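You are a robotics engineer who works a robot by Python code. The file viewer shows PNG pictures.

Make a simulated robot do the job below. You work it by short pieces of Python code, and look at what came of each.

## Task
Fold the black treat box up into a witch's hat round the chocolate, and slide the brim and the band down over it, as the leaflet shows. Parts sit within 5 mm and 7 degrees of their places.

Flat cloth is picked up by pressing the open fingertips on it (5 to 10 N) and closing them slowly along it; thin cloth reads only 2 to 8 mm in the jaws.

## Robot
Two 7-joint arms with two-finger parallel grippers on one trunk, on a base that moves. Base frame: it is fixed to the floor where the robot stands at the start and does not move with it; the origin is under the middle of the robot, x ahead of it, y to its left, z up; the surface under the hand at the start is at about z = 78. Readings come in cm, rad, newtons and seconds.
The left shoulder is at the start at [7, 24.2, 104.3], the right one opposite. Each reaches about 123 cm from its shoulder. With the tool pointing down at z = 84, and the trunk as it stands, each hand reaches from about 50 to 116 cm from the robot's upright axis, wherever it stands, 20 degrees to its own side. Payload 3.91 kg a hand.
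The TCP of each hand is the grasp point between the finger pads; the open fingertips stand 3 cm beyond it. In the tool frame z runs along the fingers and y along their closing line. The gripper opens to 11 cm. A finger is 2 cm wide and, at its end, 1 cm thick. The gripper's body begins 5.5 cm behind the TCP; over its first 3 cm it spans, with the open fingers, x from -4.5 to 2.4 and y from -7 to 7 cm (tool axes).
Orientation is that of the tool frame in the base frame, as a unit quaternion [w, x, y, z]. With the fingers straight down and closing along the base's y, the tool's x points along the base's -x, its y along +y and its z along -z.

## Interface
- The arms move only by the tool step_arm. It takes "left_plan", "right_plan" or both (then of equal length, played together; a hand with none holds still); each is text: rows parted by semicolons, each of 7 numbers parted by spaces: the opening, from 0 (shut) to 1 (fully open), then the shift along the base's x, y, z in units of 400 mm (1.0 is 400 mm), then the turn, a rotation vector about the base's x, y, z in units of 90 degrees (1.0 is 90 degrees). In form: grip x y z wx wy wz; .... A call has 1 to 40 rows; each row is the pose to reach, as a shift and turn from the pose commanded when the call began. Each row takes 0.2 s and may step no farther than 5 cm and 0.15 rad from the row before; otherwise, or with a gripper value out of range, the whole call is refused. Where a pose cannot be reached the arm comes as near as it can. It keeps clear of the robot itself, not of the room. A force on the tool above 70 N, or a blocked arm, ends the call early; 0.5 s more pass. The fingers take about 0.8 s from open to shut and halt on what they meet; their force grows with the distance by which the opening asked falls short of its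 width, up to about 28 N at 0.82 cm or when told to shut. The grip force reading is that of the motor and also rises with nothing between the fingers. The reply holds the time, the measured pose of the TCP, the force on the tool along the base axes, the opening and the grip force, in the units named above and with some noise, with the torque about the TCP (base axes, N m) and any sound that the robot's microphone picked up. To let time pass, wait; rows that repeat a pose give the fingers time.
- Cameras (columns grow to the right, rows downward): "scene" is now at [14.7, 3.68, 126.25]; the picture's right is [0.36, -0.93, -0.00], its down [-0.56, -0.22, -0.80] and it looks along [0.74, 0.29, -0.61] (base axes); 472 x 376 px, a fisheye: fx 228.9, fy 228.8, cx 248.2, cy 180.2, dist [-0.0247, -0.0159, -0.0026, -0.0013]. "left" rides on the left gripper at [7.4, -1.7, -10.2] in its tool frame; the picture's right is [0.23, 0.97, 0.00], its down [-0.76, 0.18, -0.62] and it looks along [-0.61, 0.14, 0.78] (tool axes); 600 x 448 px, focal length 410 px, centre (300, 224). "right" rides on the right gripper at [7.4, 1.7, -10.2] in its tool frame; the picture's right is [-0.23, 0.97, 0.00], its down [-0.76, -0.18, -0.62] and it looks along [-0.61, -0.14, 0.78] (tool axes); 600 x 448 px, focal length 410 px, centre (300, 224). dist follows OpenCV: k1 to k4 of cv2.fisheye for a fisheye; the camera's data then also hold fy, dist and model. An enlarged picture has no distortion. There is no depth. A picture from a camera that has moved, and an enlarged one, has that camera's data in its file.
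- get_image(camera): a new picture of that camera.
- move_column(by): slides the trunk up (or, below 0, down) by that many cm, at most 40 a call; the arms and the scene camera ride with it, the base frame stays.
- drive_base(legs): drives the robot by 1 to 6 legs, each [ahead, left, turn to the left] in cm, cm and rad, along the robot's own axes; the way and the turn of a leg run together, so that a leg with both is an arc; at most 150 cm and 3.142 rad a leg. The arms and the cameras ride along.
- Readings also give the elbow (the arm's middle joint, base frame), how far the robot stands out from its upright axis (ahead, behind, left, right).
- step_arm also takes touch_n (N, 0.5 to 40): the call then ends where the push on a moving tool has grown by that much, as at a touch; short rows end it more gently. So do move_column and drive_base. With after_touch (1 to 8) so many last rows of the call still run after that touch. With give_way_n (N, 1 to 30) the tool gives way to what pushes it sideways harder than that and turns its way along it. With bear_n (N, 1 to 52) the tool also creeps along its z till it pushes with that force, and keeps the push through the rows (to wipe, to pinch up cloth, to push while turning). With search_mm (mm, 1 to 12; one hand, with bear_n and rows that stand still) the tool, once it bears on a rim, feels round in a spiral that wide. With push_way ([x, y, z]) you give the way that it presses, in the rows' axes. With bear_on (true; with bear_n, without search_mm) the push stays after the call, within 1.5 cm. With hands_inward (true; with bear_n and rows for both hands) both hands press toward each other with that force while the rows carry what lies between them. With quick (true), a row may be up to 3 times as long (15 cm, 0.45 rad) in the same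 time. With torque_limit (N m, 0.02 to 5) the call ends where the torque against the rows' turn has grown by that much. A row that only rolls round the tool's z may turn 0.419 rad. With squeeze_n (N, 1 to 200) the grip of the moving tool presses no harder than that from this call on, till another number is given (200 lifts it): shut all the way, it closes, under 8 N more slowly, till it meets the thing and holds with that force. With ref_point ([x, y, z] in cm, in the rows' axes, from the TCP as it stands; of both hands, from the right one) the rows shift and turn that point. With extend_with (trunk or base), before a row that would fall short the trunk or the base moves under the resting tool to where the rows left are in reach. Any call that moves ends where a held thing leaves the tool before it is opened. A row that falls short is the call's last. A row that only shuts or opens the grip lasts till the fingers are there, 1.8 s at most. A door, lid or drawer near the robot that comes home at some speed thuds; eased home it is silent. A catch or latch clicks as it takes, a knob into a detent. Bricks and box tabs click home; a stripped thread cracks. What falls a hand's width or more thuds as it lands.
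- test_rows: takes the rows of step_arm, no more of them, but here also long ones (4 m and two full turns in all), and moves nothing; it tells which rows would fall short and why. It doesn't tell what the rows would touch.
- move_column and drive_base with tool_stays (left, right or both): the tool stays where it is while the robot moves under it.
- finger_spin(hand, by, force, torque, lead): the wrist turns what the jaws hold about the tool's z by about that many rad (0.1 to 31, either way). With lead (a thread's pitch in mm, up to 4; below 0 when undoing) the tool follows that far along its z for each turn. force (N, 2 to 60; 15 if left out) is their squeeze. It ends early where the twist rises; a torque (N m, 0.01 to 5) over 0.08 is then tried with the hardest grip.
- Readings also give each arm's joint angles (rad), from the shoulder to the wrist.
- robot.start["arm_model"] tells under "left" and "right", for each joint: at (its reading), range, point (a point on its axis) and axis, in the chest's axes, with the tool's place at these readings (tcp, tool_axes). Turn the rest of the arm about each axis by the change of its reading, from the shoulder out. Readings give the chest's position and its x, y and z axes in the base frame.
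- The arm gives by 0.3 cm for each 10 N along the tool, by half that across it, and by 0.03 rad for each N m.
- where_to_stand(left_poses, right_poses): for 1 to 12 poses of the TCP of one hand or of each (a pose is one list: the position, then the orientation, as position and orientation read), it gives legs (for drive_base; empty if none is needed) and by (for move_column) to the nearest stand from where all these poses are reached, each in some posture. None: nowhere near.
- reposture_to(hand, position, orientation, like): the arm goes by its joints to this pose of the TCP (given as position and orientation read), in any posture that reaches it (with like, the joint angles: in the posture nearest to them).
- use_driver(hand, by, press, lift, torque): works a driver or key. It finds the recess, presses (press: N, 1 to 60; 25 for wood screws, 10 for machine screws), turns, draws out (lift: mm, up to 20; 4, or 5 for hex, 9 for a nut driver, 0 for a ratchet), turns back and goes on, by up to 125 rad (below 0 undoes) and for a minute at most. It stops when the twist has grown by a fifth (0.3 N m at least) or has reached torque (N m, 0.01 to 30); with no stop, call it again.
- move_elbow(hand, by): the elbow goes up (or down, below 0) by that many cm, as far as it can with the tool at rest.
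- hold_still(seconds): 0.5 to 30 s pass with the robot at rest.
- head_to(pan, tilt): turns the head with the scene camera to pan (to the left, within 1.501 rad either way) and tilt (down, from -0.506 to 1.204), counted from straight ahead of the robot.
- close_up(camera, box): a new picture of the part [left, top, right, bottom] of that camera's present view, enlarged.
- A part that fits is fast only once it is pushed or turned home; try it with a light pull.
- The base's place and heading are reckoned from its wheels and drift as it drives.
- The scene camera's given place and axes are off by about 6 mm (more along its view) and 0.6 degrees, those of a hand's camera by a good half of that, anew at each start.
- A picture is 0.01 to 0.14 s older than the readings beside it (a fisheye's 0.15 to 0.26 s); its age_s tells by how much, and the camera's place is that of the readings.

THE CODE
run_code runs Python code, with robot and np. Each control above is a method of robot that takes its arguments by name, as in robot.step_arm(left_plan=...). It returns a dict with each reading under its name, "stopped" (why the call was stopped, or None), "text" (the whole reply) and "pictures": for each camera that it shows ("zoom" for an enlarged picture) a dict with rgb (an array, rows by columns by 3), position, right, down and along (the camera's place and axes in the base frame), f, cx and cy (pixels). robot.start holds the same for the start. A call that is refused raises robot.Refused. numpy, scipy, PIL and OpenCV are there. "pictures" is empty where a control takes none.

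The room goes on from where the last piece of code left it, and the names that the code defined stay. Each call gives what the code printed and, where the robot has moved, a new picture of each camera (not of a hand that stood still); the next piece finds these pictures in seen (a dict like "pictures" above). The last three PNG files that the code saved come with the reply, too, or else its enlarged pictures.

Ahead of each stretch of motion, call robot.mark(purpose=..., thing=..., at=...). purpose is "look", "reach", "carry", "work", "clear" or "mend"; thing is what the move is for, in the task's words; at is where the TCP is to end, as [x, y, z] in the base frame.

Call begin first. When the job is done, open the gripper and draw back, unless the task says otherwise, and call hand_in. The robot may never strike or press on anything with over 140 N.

Request:
begin()

```text
The code runs in /workdir/runs/start0.
t: 0.0
left_position: [66.06, 58.14, 109.66]
left_orientation: [0.0, 0.0, 1.0, 0.0]
left_ft_force: [0.4, 0.3, -0.2]
left_torque: [0.02, 0.04, -0.04]
left_gripper_width: 10.99
left_grip_force: 0.2
left_joint angles: [1.677, 1.318, -1.208, 1.773, 1.695, -2.014, 0.489]
left_elbow: [23.48, 75.56, 107.58]
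right_position: [75.63, -7.32, 108.43]
right_orientation: [0.0, 0.0, 1.0, -0.001]
right_ft_force: [0.8, -0.1, -0.9]
right_torque: [-0.03, -0.01, 0.0]
right_gripper_width: 11.0
right_grip_force: 0.1
right_joint angles: [1.693, 0.564, -1.278, 1.721, -1.414, 1.902, -1.943]
right_elbow: [54.14, -50.17, 111.42]
trunk travel left (down, up): [-48.8, 45.2]
robot x, y, heading: [-0.01, -0.04, 0.0]
stands out: [81.5, 27.0, 84.4, 58.8]
chest position: [1.0, 0.28, 104.17]
chest axes: [[1.0, 0.0, -0.009], [0.0, 1.0, -0.003], [0.009, 0.003, 1.0]]
head pan, tilt: [0.368, 0.641]
at 0 s; pictures: scene, right, left
```

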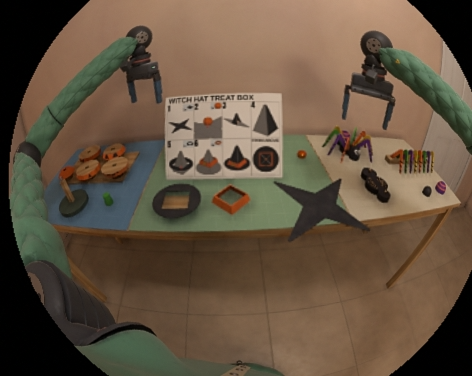

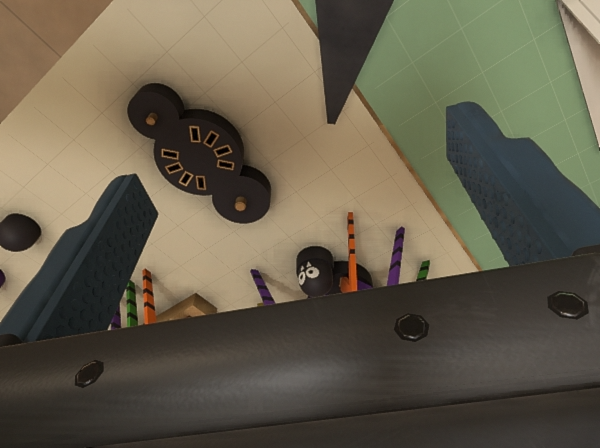

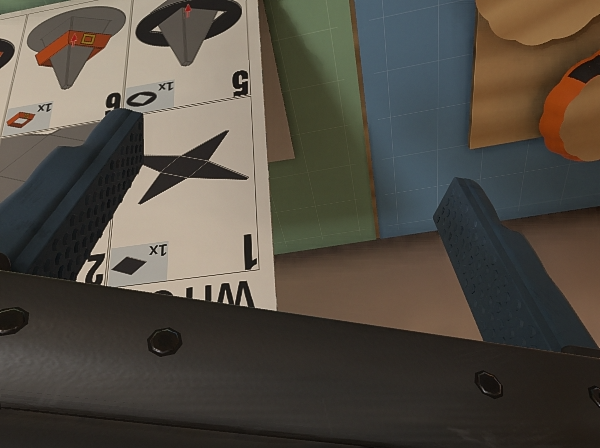

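```python
from PIL import Image
def sv(p,name):
    Image.fromarray(p['rgb']).save(name)
r=robot.close_up(camera='scene',box=[160,85,290,185]); z=r['pictures']['zoom']; print(z['rgb'].shape,{k:v for k,v in z.items() if k!='rgb'}); sv(z,'a.png')
r=robot.close_up(camera='scene',box=[265,140,385,250]); zs=r['pictures']['zoom']; sv(zs,'b.png')
r=robot.close_up(camera='scene',box=[145,160,265,240]); zb=r['pictures']['zoom']; sv(zb,'c.png')
print(r['text'])
print(robot.start.keys()); print(robot.start['arm_model'])
```

```text
(472, 472, 3) {'position': array([ 14.7 ,   3.68, 126.25]), 'right': array([ 3.605e-01, -9.327e-01, -5.000e-04]), 'down': array([-0.5649, -0.218 , -0.7958]), 'along': array([ 0.7422,  0.2872, -0.6055]), 'f': 742.7, 'cx': 325.1, 'cy': 403.2, 'age_s': 0.16}
3.57 times; it has an f, cx and cy of its own
dict_keys(['stopped', 'text', 't', 'left_position', 'left_orientation', 'left_ft_force', 'left_torque', 'left_gripper_width', 'left_grip_force', 'left_joint angles', 'left_elbow', 'right_position', 'right_orientation', 'right_ft_force', 'right_torque', 'right_gripper_width', 'right_grip_force', 'right_joint angles', 'right_elbow', 'trunk travel left (down, up)', 'robot x, y, heading', 'stands out', 'chest position', 'chest axes', 'head pan, tilt', 'pictures', 'arm_model'])
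{'left': {'at': [1.67656, 1.3172, -1.2069, 1.77378, 1.69419, -2.01498, 0.48887], 'range': [[-1.15192, 2.96706], [-0.40143, 2.56563], [-2.56563, 2.56563], [0.03491, 2.51327], [-2.86234, 2.86234], [-2.00713, 2.00713], [-3.00197, 3.00197]], 'point': [[6.06, 15.28, 0.17], [6.06, 23.94, 0.2], [10.11, 39.64, 0.71], [22.73, 75.41, 3.6], [36.89, 71.95, 11.1], [63.72, 57.49, 26.06], [63.81, 57.52, 20.56]], 'axis': [[0.0, -1.0, -0.003], [-0.1145, -0.003, 0.9934], [-0.2492, -0.9679, -0.0316], [0.4493, -0.0866, -0.8892], [-0.7901, 0.426, -0.4407], [-0.4691, -0.8831, -0.0126], [-0.0168, -0.0053, 0.9998]], 'slides': [False, False, False, False, False, False, False], 'tcp': [64.03, 57.59, 7.06], 'tool_axes': [[-0.9999, -0.0003, -0.0168], [-0.0004, 1.0, 0.0053], [0.0168, 0.0053, -0.9998]]}, 'right': {'at': [1.69262, 0.56392, -1.27723, 1.72159, -1.41424, 1.90276, -1.9429], 'range': [[-1.15192, 2.96706], [-0.40143, 2.56563], [-2.56563, 2.56563], [0.03491, 2.51327], [-2.86234, 2.86234], [-2.00713, 2.00713], [-3.00197, 3.00197]], 'point': [[6.06, -15.9, 0.08], [6.06, -24.56, 0.06], [19.66, -33.24, 1.82], [53.13, -50.48, 7.25], [61.87, -37.95, 13.21], [73.35, -8.1, 24.61], [73.44, -8.08, 19.11]], 'axis': [[0.0, -1.0, -0.003], [0.1304, 0.0029, -0.9915], [0.838, -0.5347, 0.1087], [-0.2782, -0.2474, 0.9281], [0.3382, 0.8792, 0.3357], [-0.9314, 0.3638, -0.0142], [0.0171, 0.0046, -0.9998]], 'slides': [False, False, False, False, False, False, False], 'tcp': [73.67, -8.02, 5.61], 'tool_axes': [[-0.9999, 0.0002, -0.0171], [0.0001, 1.0, 0.0046], [0.0171, 0.0046, -0.9998]]}}
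at 0 s; pictures: a.png, b.png, c.png
```

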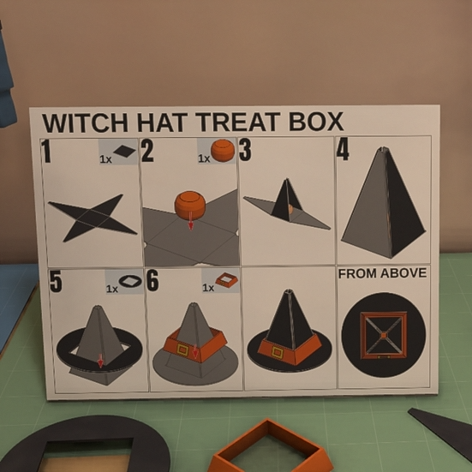

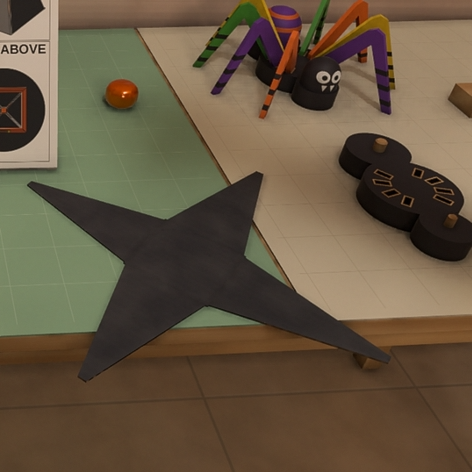

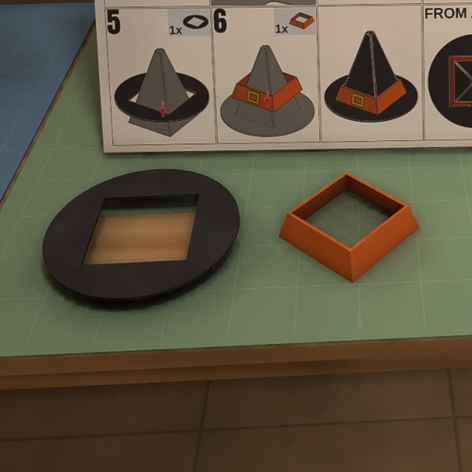

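```python
def cu(cam,box,name=None,up=1):
    z=robot.close_up(camera=cam,box=box)['pictures']['zoom']
    if name:
        im=Image.fromarray(z['rgb'])
        if up!=1: im=im.resize((int(im.width*up),int(im.height*up)),Image.LANCZOS)
        im.save(name)
    return z
cu('scene',[162,100,226,142],'a.png',2)
cu('scene',[220,98,286,142],'b.png',2)
cu('scene',[162,136,226,182],'c.png',2)
```

```text
at 0 s; pictures: a.png, b.png, c.png
```

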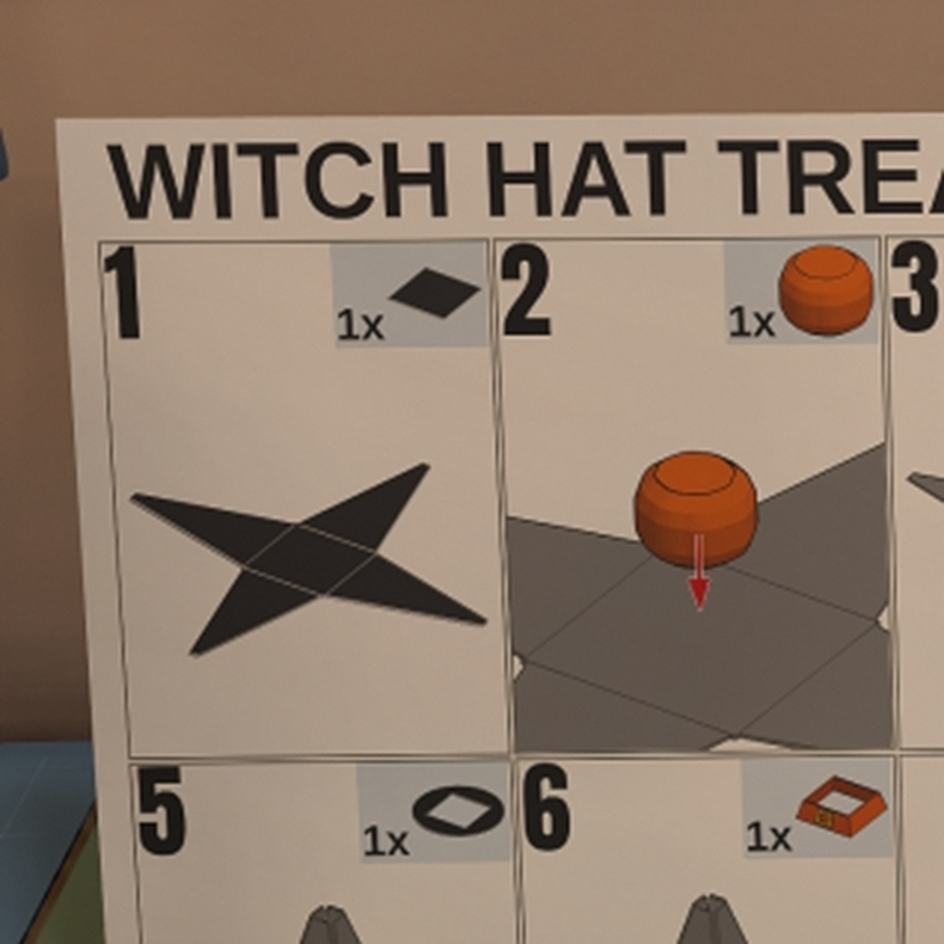

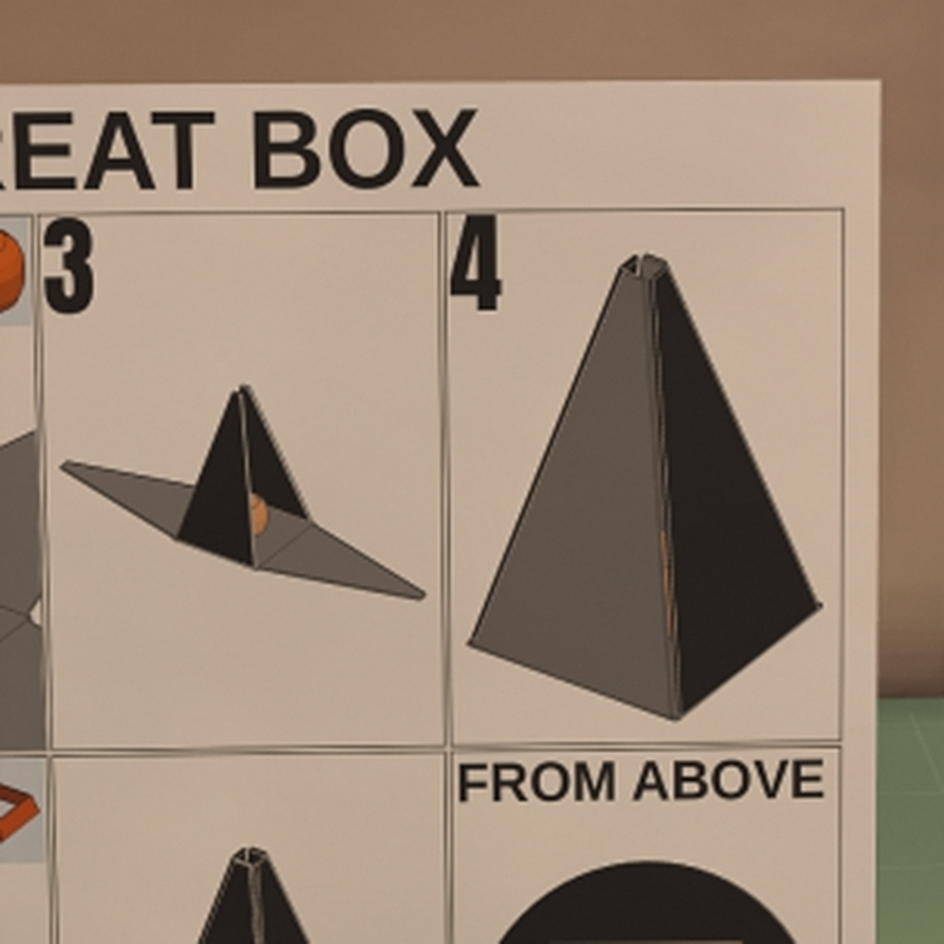

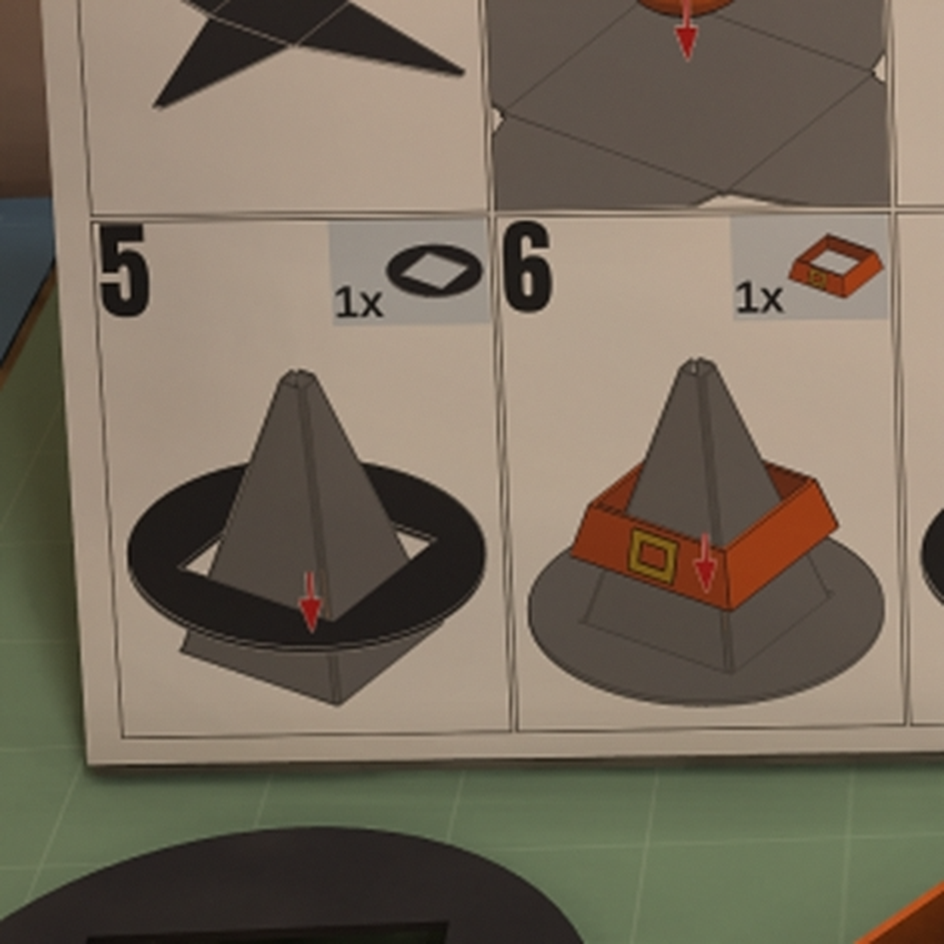

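```python
cu('scene',[220,136,286,182],'a.png',2)
zbrim=cu('scene',[145,172,210,230],'b.png',2)
zband=cu('scene',[205,175,260,225],'c.png',2)
```

```text
at 0 s; pictures: a.png, b.png, c.png
```

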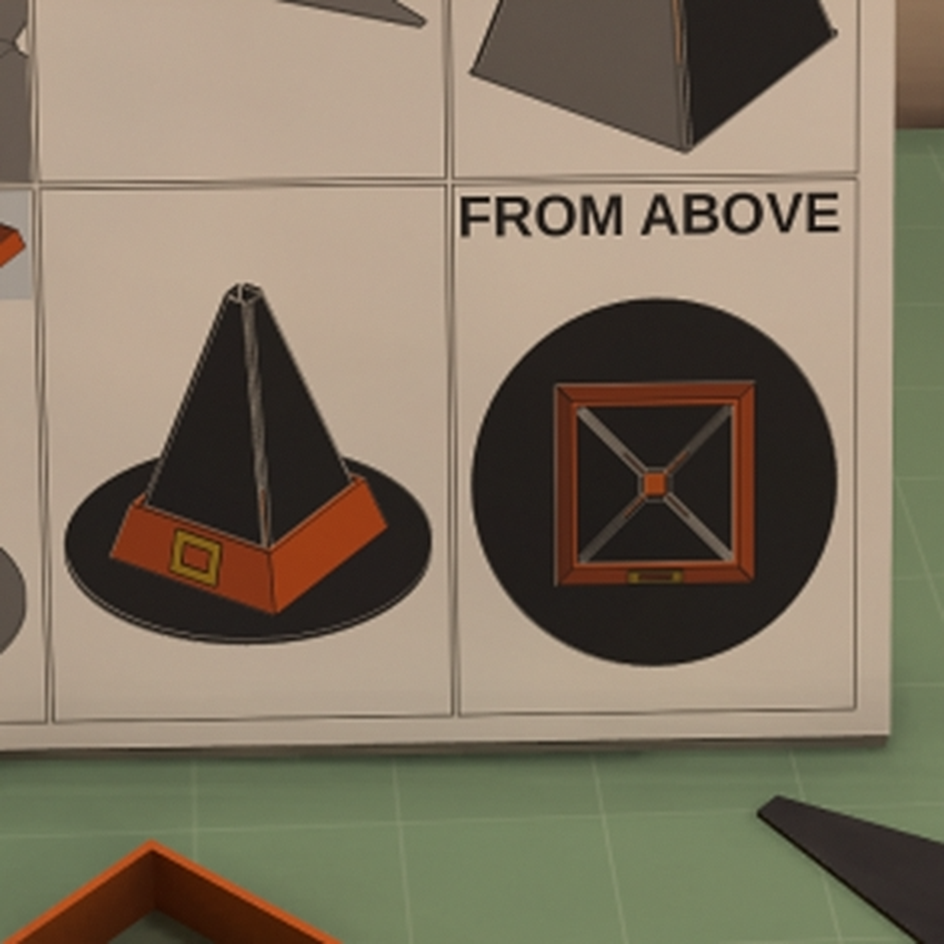

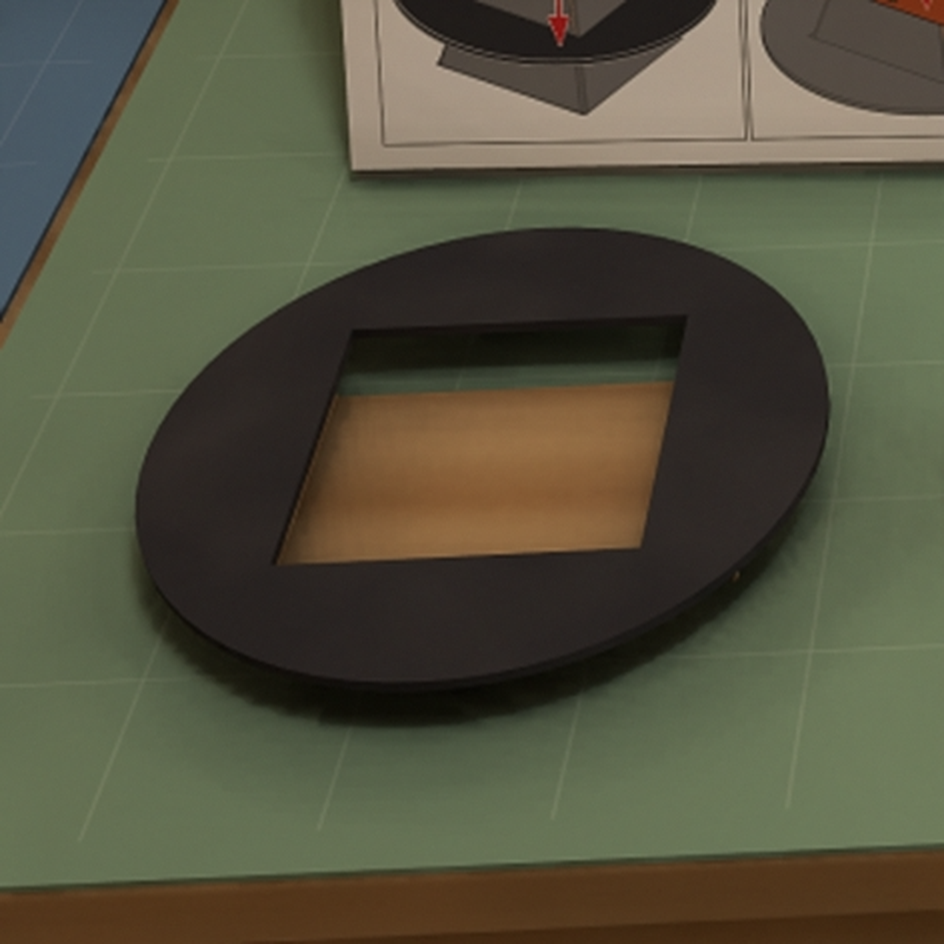

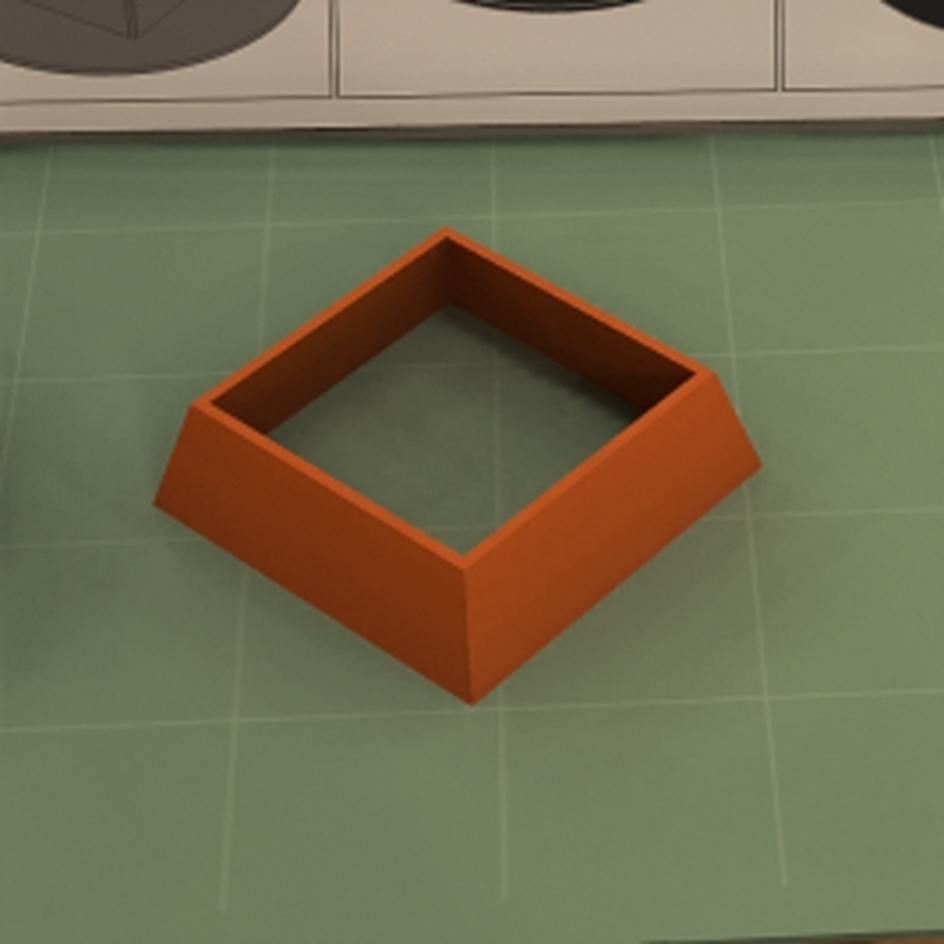

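```python
def ray(p,u,v):
    d=np.array(p['along'])+np.array(p['right'])*(u-p['cx'])/p['f']+np.array(p['down'])*(v-p['cy'])/p.get('fy',p['f'])
    return np.array(p['position'],float),d/np.linalg.norm(d)
def hit(p,u,v,z=78.0,up=1):
    if up!=1: u=(u+.5)/up-.5; v=(v+.5)/up-.5
    o,d=ray(p,u,v); return o+d*(z-o[2])/d[2]
def proj(p,X):
    d=np.array(X,float)-p['position']; a=d@p['along']
    return np.array([p['cx']+p['f']*(d@p['right'])/a,p['cy']+p['f']*(d@p['down'])/a])
np.set_printoptions(precision=2,suppress=True,linewidth=150)
zstar=cu('scene',[268,160,376,250],'a.png',2)
zch=cu('scene',[280,135,325,175],'b.png',2)
zall=cu('scene',[100,90,420,290],'c.png',2)
for n,(u,v) in dict(tipL=(30,184),tipFar=(260,174),tipR=(388,358),tipNear=(85,378),c1=(166,219),c2=(244,256),c3=(207,305),c4=(124,260),choc=(122,100),e1=(0,336),e2=(470,316)).items():
    print(n,hit(zs,u,v))
for uv in [(153,503),(472,706),(762,465),(450,305)]: print('band bottom',hit(zband,*uv,up=2))
for z in (80,80.5,81):
  print(z,[hit(zband,*uv,z=z,up=2) for uv in [(191,405),(465,571),(717,373),(446,227)]])
for z in (79,80,81):
  print(z,[hit(zbrim,*uv,z=z,up=2) for uv in [(352,330),(688,315),(641,547),(272,564)]])
```

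```text
tipL [75.88 17.66 78.  ]
tipFar [86.72 -5.45 78.  ]
tipR [ 63.92 -16.32  78.  ]
tipNear [52.95  6.55 78.  ]
c1 [75.26  3.15 78.  ]
c2 [72.41 -4.55 78.  ]
c3 [64.62 -1.85 78.  ]
c4 [67.72  6.07 78.  ]
choc [96.9  11.54 78.  ]
e1 [54.62 14.24 78.  ]
e2 [ 71.56 -23.42  78.  ]
band bottom [59.09 33.08 78.  ]
band bottom [56.31 24.81 78.  ]
band bottom [64.55 22.09 78.  ]
band bottom [66.9  30.13 78.  ]
80 [array([60.05, 32.53, 80.  ]), array([57.71, 25.5 , 80.  ]), array([64.72, 23.13, 80.  ]), array([67.06, 30.19, 80.  ])]
80.5 [array([59.56, 32.22, 80.5 ]), array([57.24, 25.26, 80.5 ]), array([64.18, 22.92, 80.5 ]), array([66.49, 29.9 , 80.5 ])]
81 [array([59.07, 31.91, 81.  ]), array([56.78, 25.02, 81.  ]), array([63.64, 22.71, 81.  ]), array([65.92, 29.61, 81.  ])]
79 [array([56.99, 49.42, 79.  ]), array([60.58, 41.78, 79.  ]), array([52.97, 38.16, 79.  ]), array([49.42, 45.8 , 79.  ])]
80 [array([56.1 , 48.46, 80.  ]), array([59.61, 40.97, 80.  ]), array([52.16, 37.43, 80.  ]), array([48.68, 44.91, 80.  ])]
81 [array([55.2 , 47.49, 81.  ]), array([58.64, 40.16, 81.  ]), array([51.35, 36.7 , 81.  ]), array([47.95, 44.02, 81.  ])]
at 0 s; pictures: a.png, b.png, c.png
```

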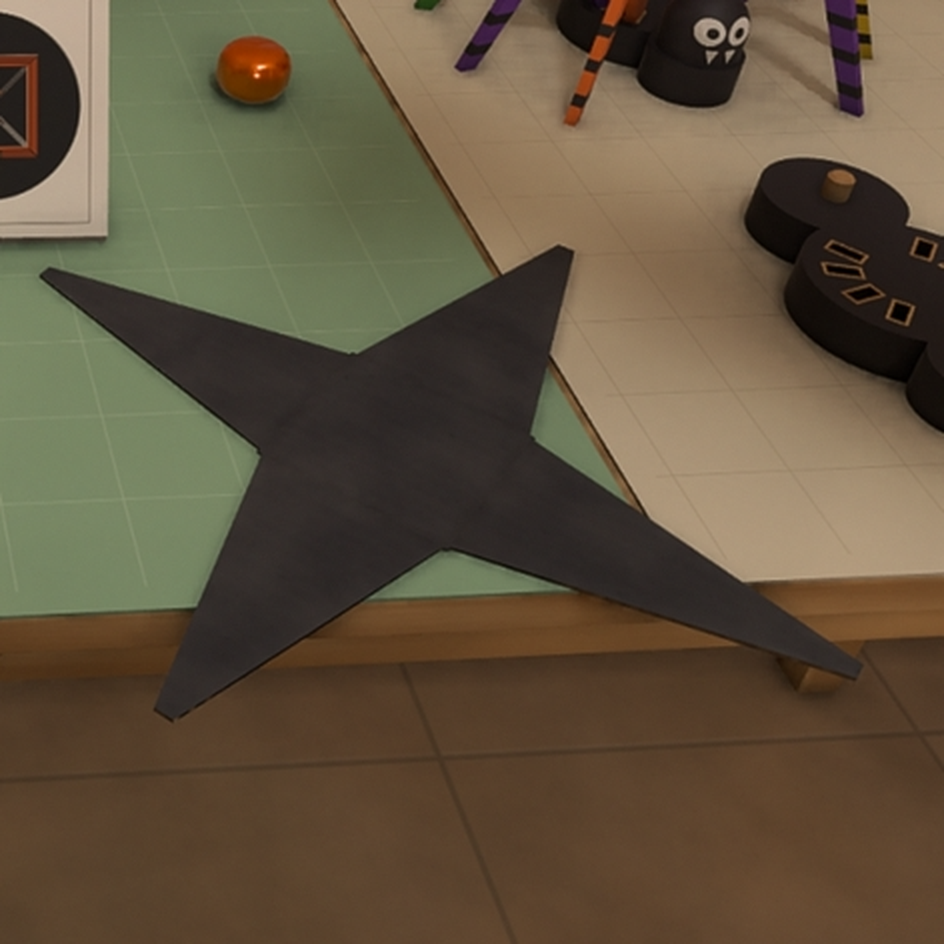

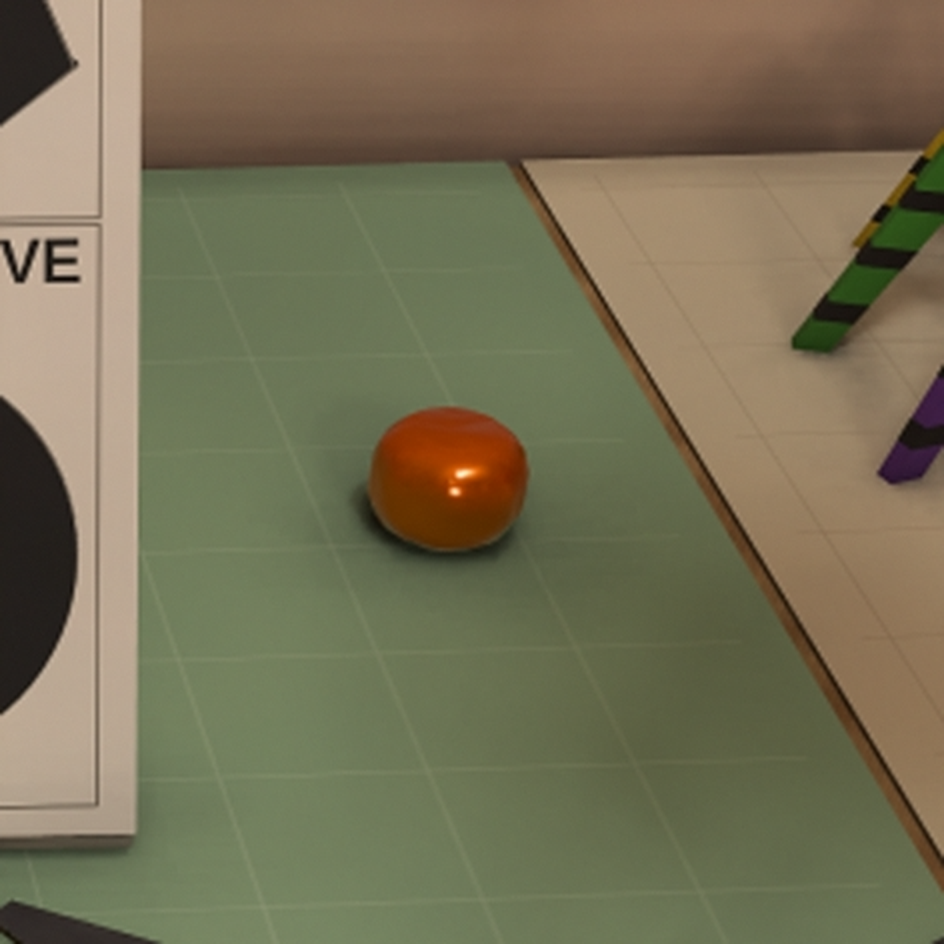

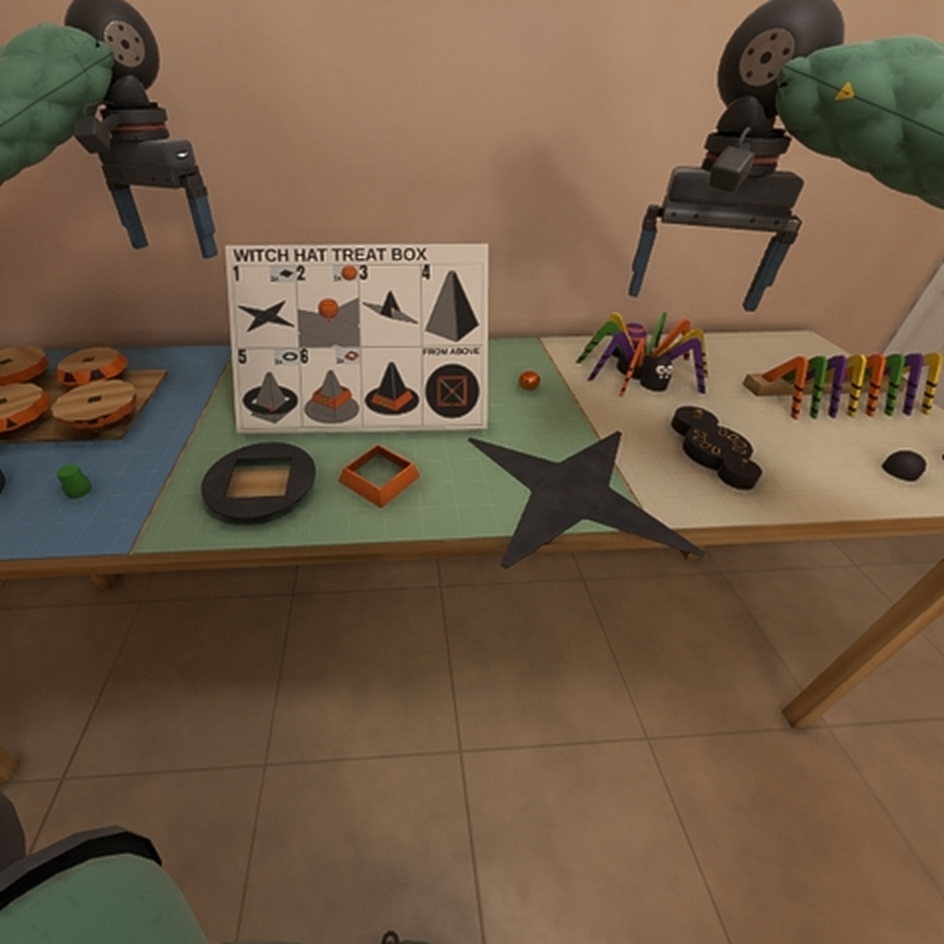

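```python
zr1=cu('right',[290,60,390,135],'a.png',1.5)
zt=cu('scene',[280,222,305,246],'b.png',2)
zf=cu('scene',[335,55,405,130],'c.png',2)
print(zr1['rgb'].shape, {k:v for k,v in zr1.items() if k!='rgb'})
print({k:v for k,v in zt.items() if k!='rgb'})
```

```text
(448, 600, 3) {'position': array([ 68.13,  -5.59, 118.85]), 'right': array([0.23, 0.97, 0.  ]), 'down': array([ 0.76, -0.18,  0.62]), 'along': array([ 0.61, -0.14, -0.78]), 'f': 2450.4, 'cx': 61.1, 'cy': 979.6, 'age_s': 0.086}
{'position': array([ 14.7 ,   3.68, 126.25]), 'right': array([ 0.36, -0.93, -0.  ]), 'down': array([-0.56, -0.22, -0.8 ]), 'along': array([ 0.74,  0.29, -0.61]), 'f': 1760.8, 'cx': -119.5, 'cy': -195.3, 'age_s': 0.16}
at 0 s; pictures: a.png, b.png, c.png
```

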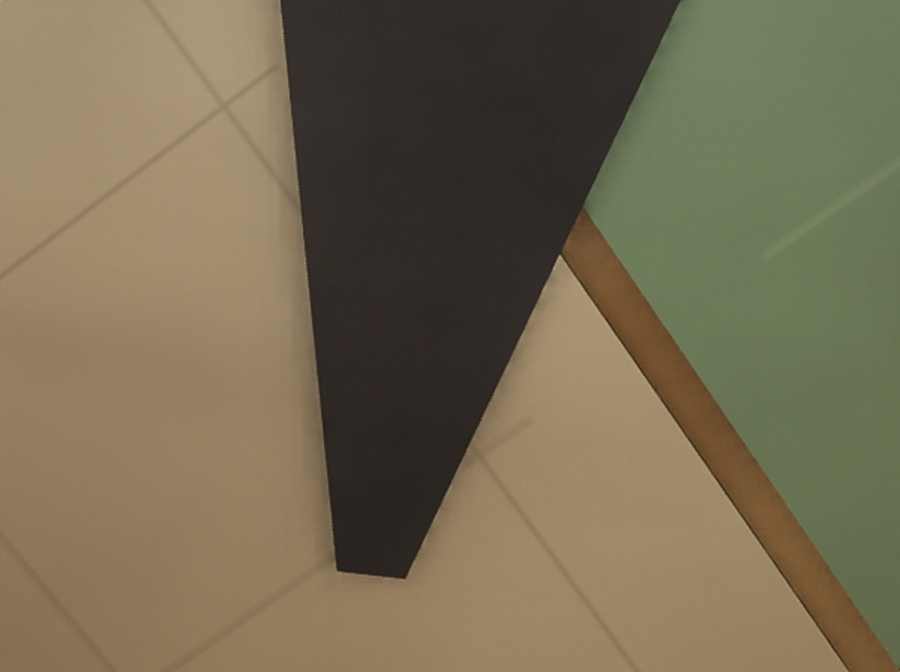

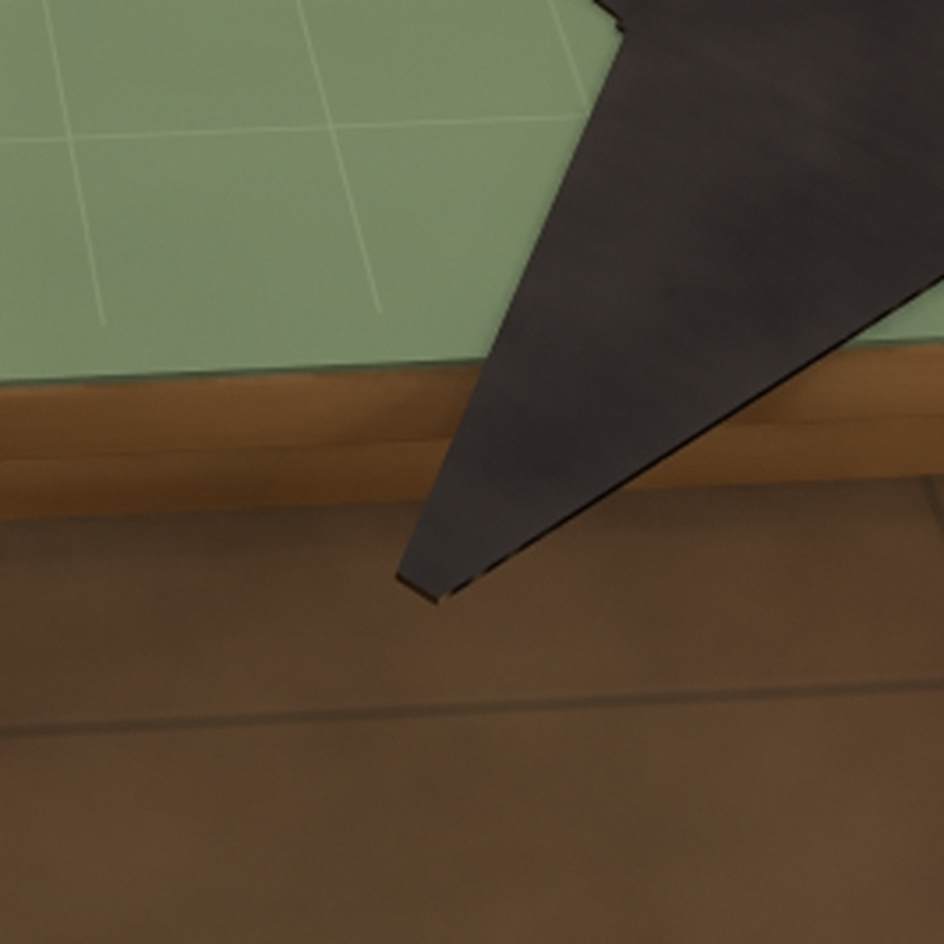

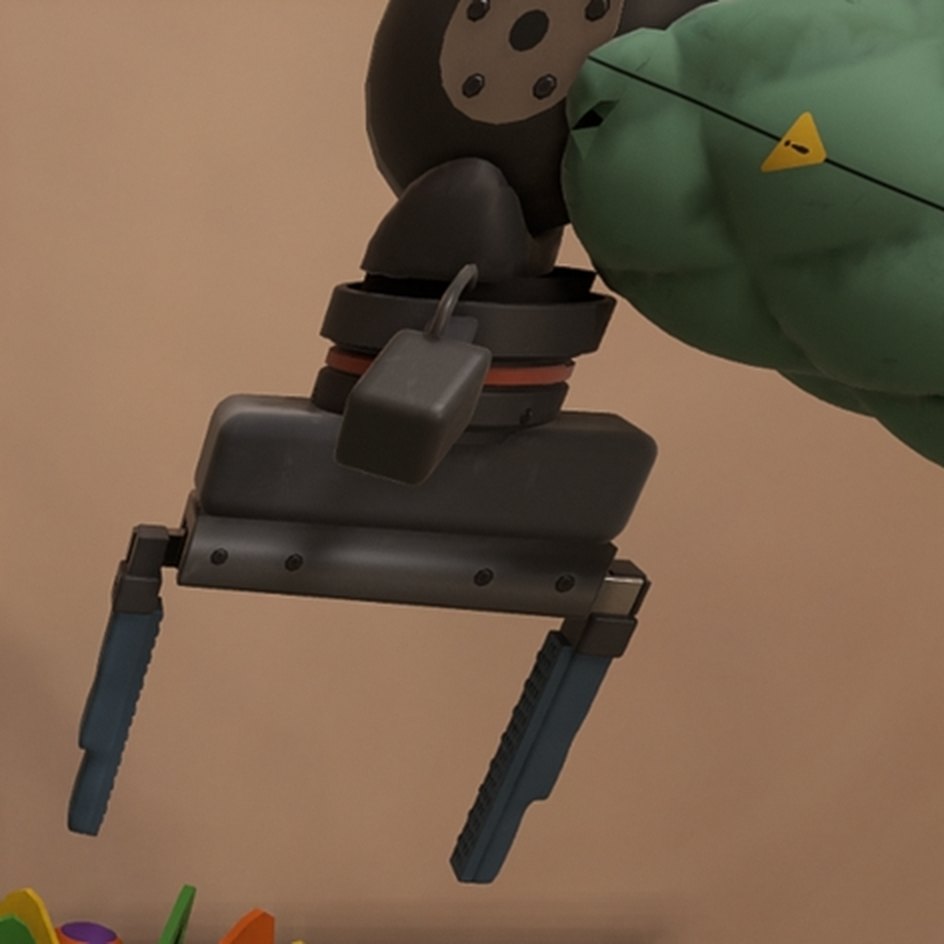

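```python
from scipy.spatial.transform import Rotation as Rot, Slerp
def un(u,v,up): return (u+.5)/up-.5,(v+.5)/up-.5
def tri(*obs):
    A=np.zeros((3,3));b=np.zeros(3);rs=[]
    for p,u,v in obs:
        o,d=ray(p,u,v);M=np.eye(3)-np.outer(d,d);A+=M;b+=M@o;rs.append((o,M))
    X=np.linalg.solve(A,b); return X,[round(float(np.linalg.norm(M@(X-o))),2) for o,M in rs]
print(tri((zr1,*un(337,571,1.5)),(zstar,*un(574,250,2))))
print(tri((zr1,*un(406,578,1.5)),(zstar,*un(558,245,2))))
print(hit(zr1,337,571,78.2,1.5),hit(zr1,406,578,78.2,1.5),hit(zr1,281,0,78.2,1.5),hit(zr1,679,0,78.2,1.5))
for n,uv in dict(F1=(574,250),F2=(558,245),L1=(49,267),L2=(39,275),N1=(154,709),N2=(173,719),R1=(857,677),R2=(863,663),cFL=(355,354),cFR=(532,436),cNR=(446,547),cNL=(260,452)).items(): print(n,hit(zstar,*uv,78.2,2))
c=hit(zch,449,478,79.5,2); print('choc',c, np.linalg.norm(hit(zch,369,478,79.5,2)-hit(zch,529,478,79.5,2)))
print('leaflet corner',hit(zch,135,845,78,2))
# finger tip in tool frame from hand camera
def R_of(q): return Rot.from_quat([q[1],q[2],q[3],q[0]])
st=robot.start
p=st['pictures']['right']
for uv,y in [((447,107),5.5),((447,156),5.5),((135,174),-5.5),((158,214),-5.5)]:
    o,d=ray(p,*uv); Rm=R_of(st['right_orientation']).as_matrix(); o=Rm.T@(o-st['right_position']); d=Rm.T@d
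    print(o+d*(y-o[1])/d[1])
cu('right',[420,80,560,200],'a.png',1.5)
cu('left',[0,0,270,200],'b.png',1.5)
```

```text
(array([87.58, -6.41, 77.5 ]), [0.59, 0.59])
(array([87.93, -5.65, 77.36]), [0.56, 0.56])
[87.15 -6.98 78.2 ] [87.43 -6.2  78.2 ] [80.57 -6.34 78.2 ] [81.54 -2.18 78.2 ]
F1 [86.67 -5.69 78.2 ]
F2 [86.81 -4.95 78.2 ]
L1 [76.21 17.66 78.2 ]
L2 [75.44 17.93 78.2 ]
N1 [52.76  7.15 78.2 ]
N2 [52.58  6.43 78.2 ]
R1 [ 63.28 -16.18  78.2 ]
R2 [ 64.05 -16.44  78.2 ]
cFL [74.97  3.15 78.2 ]
cFR [72.26 -4.54 78.2 ]
cNR [64.45 -1.75 78.2 ]
cNL [67.16  5.99 78.2 ]
choc [95.87 11.61 79.5 ] 4.125833255274779
leaflet corner [79.51 15.61 78.  ]
[0.65 5.5  3.47]
[-1.4   5.5   3.54]
[ 1.49 -5.5   1.75]
[-0.31 -5.5   1.78]
at 0 s; pictures: a.png, b.png
```

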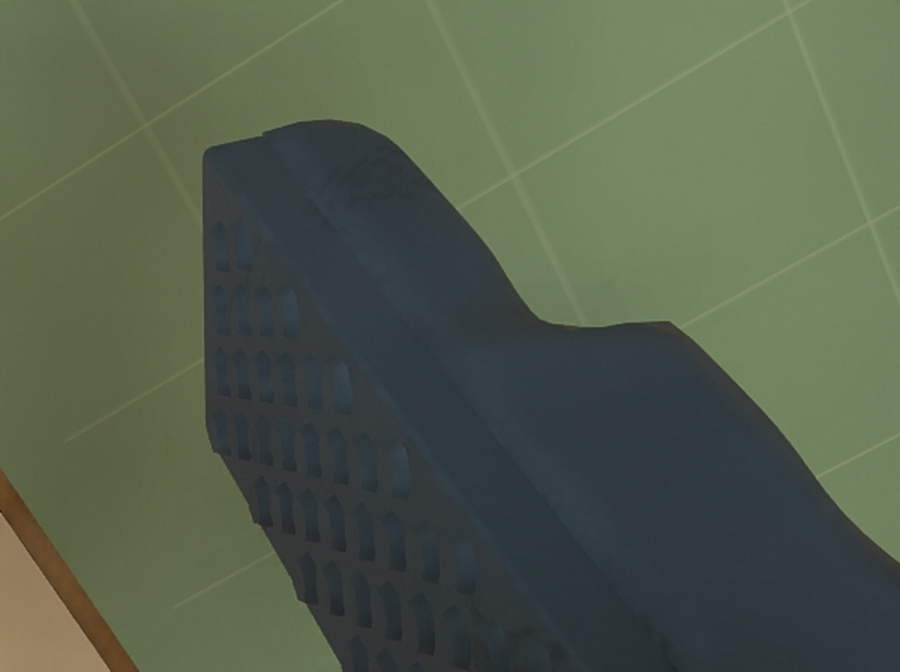

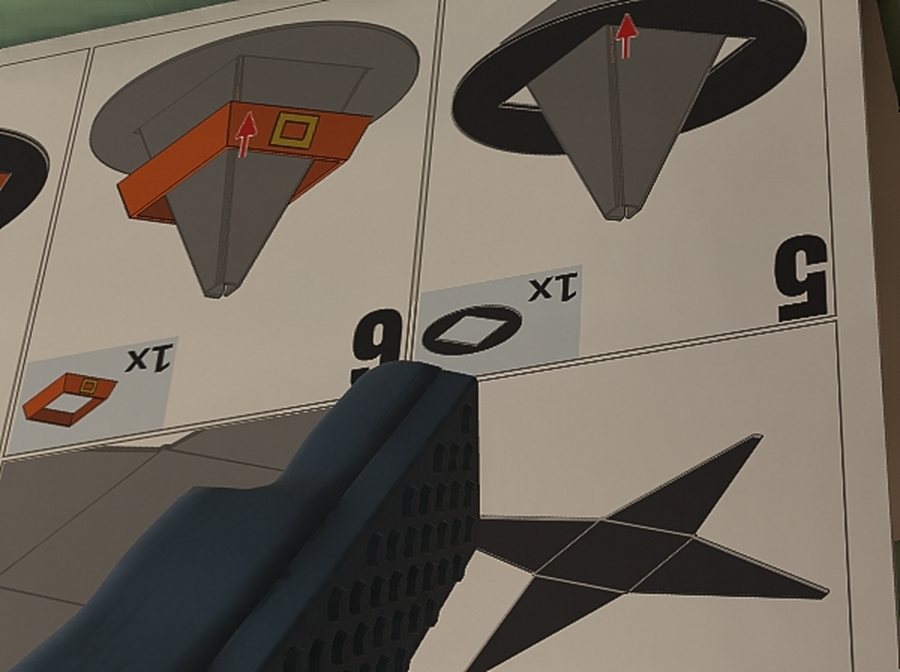

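```python
def mont(ims,name,cols=2):
    ims=[Image.fromarray(i['rgb']) if isinstance(i,dict) else i for i in ims]
    w=max(i.width for i in ims);h=max(i.height for i in ims);rows=(len(ims)+cols-1)//cols
    M=Image.new('RGB',(w*cols,h*rows))
    for k,i in enumerate(ims): M.paste(i,((k%cols)*w,(k//cols)*h))
    M.save(name)
def br(p,g=0.6):
    return Image.fromarray((255*(p['rgb']/255.)**g).astype(np.uint8))
fr1=cu('right',[400,90,510,172]);fr2=cu('right',[90,150,200,232])
fl1=cu('left',[90,95,200,177]);fl2=cu('left',[395,155,505,237])
mont([br(fr1),br(fr2),br(fl1),br(fl2)],'a.png')
zl0=cu('left',[200,120,480,330],'b.png',1.5)
zs_l=cu('scene',[110,120,180,190],'c.png',2)
```

```text
at 0 s; pictures: a.png, b.png, c.png
```

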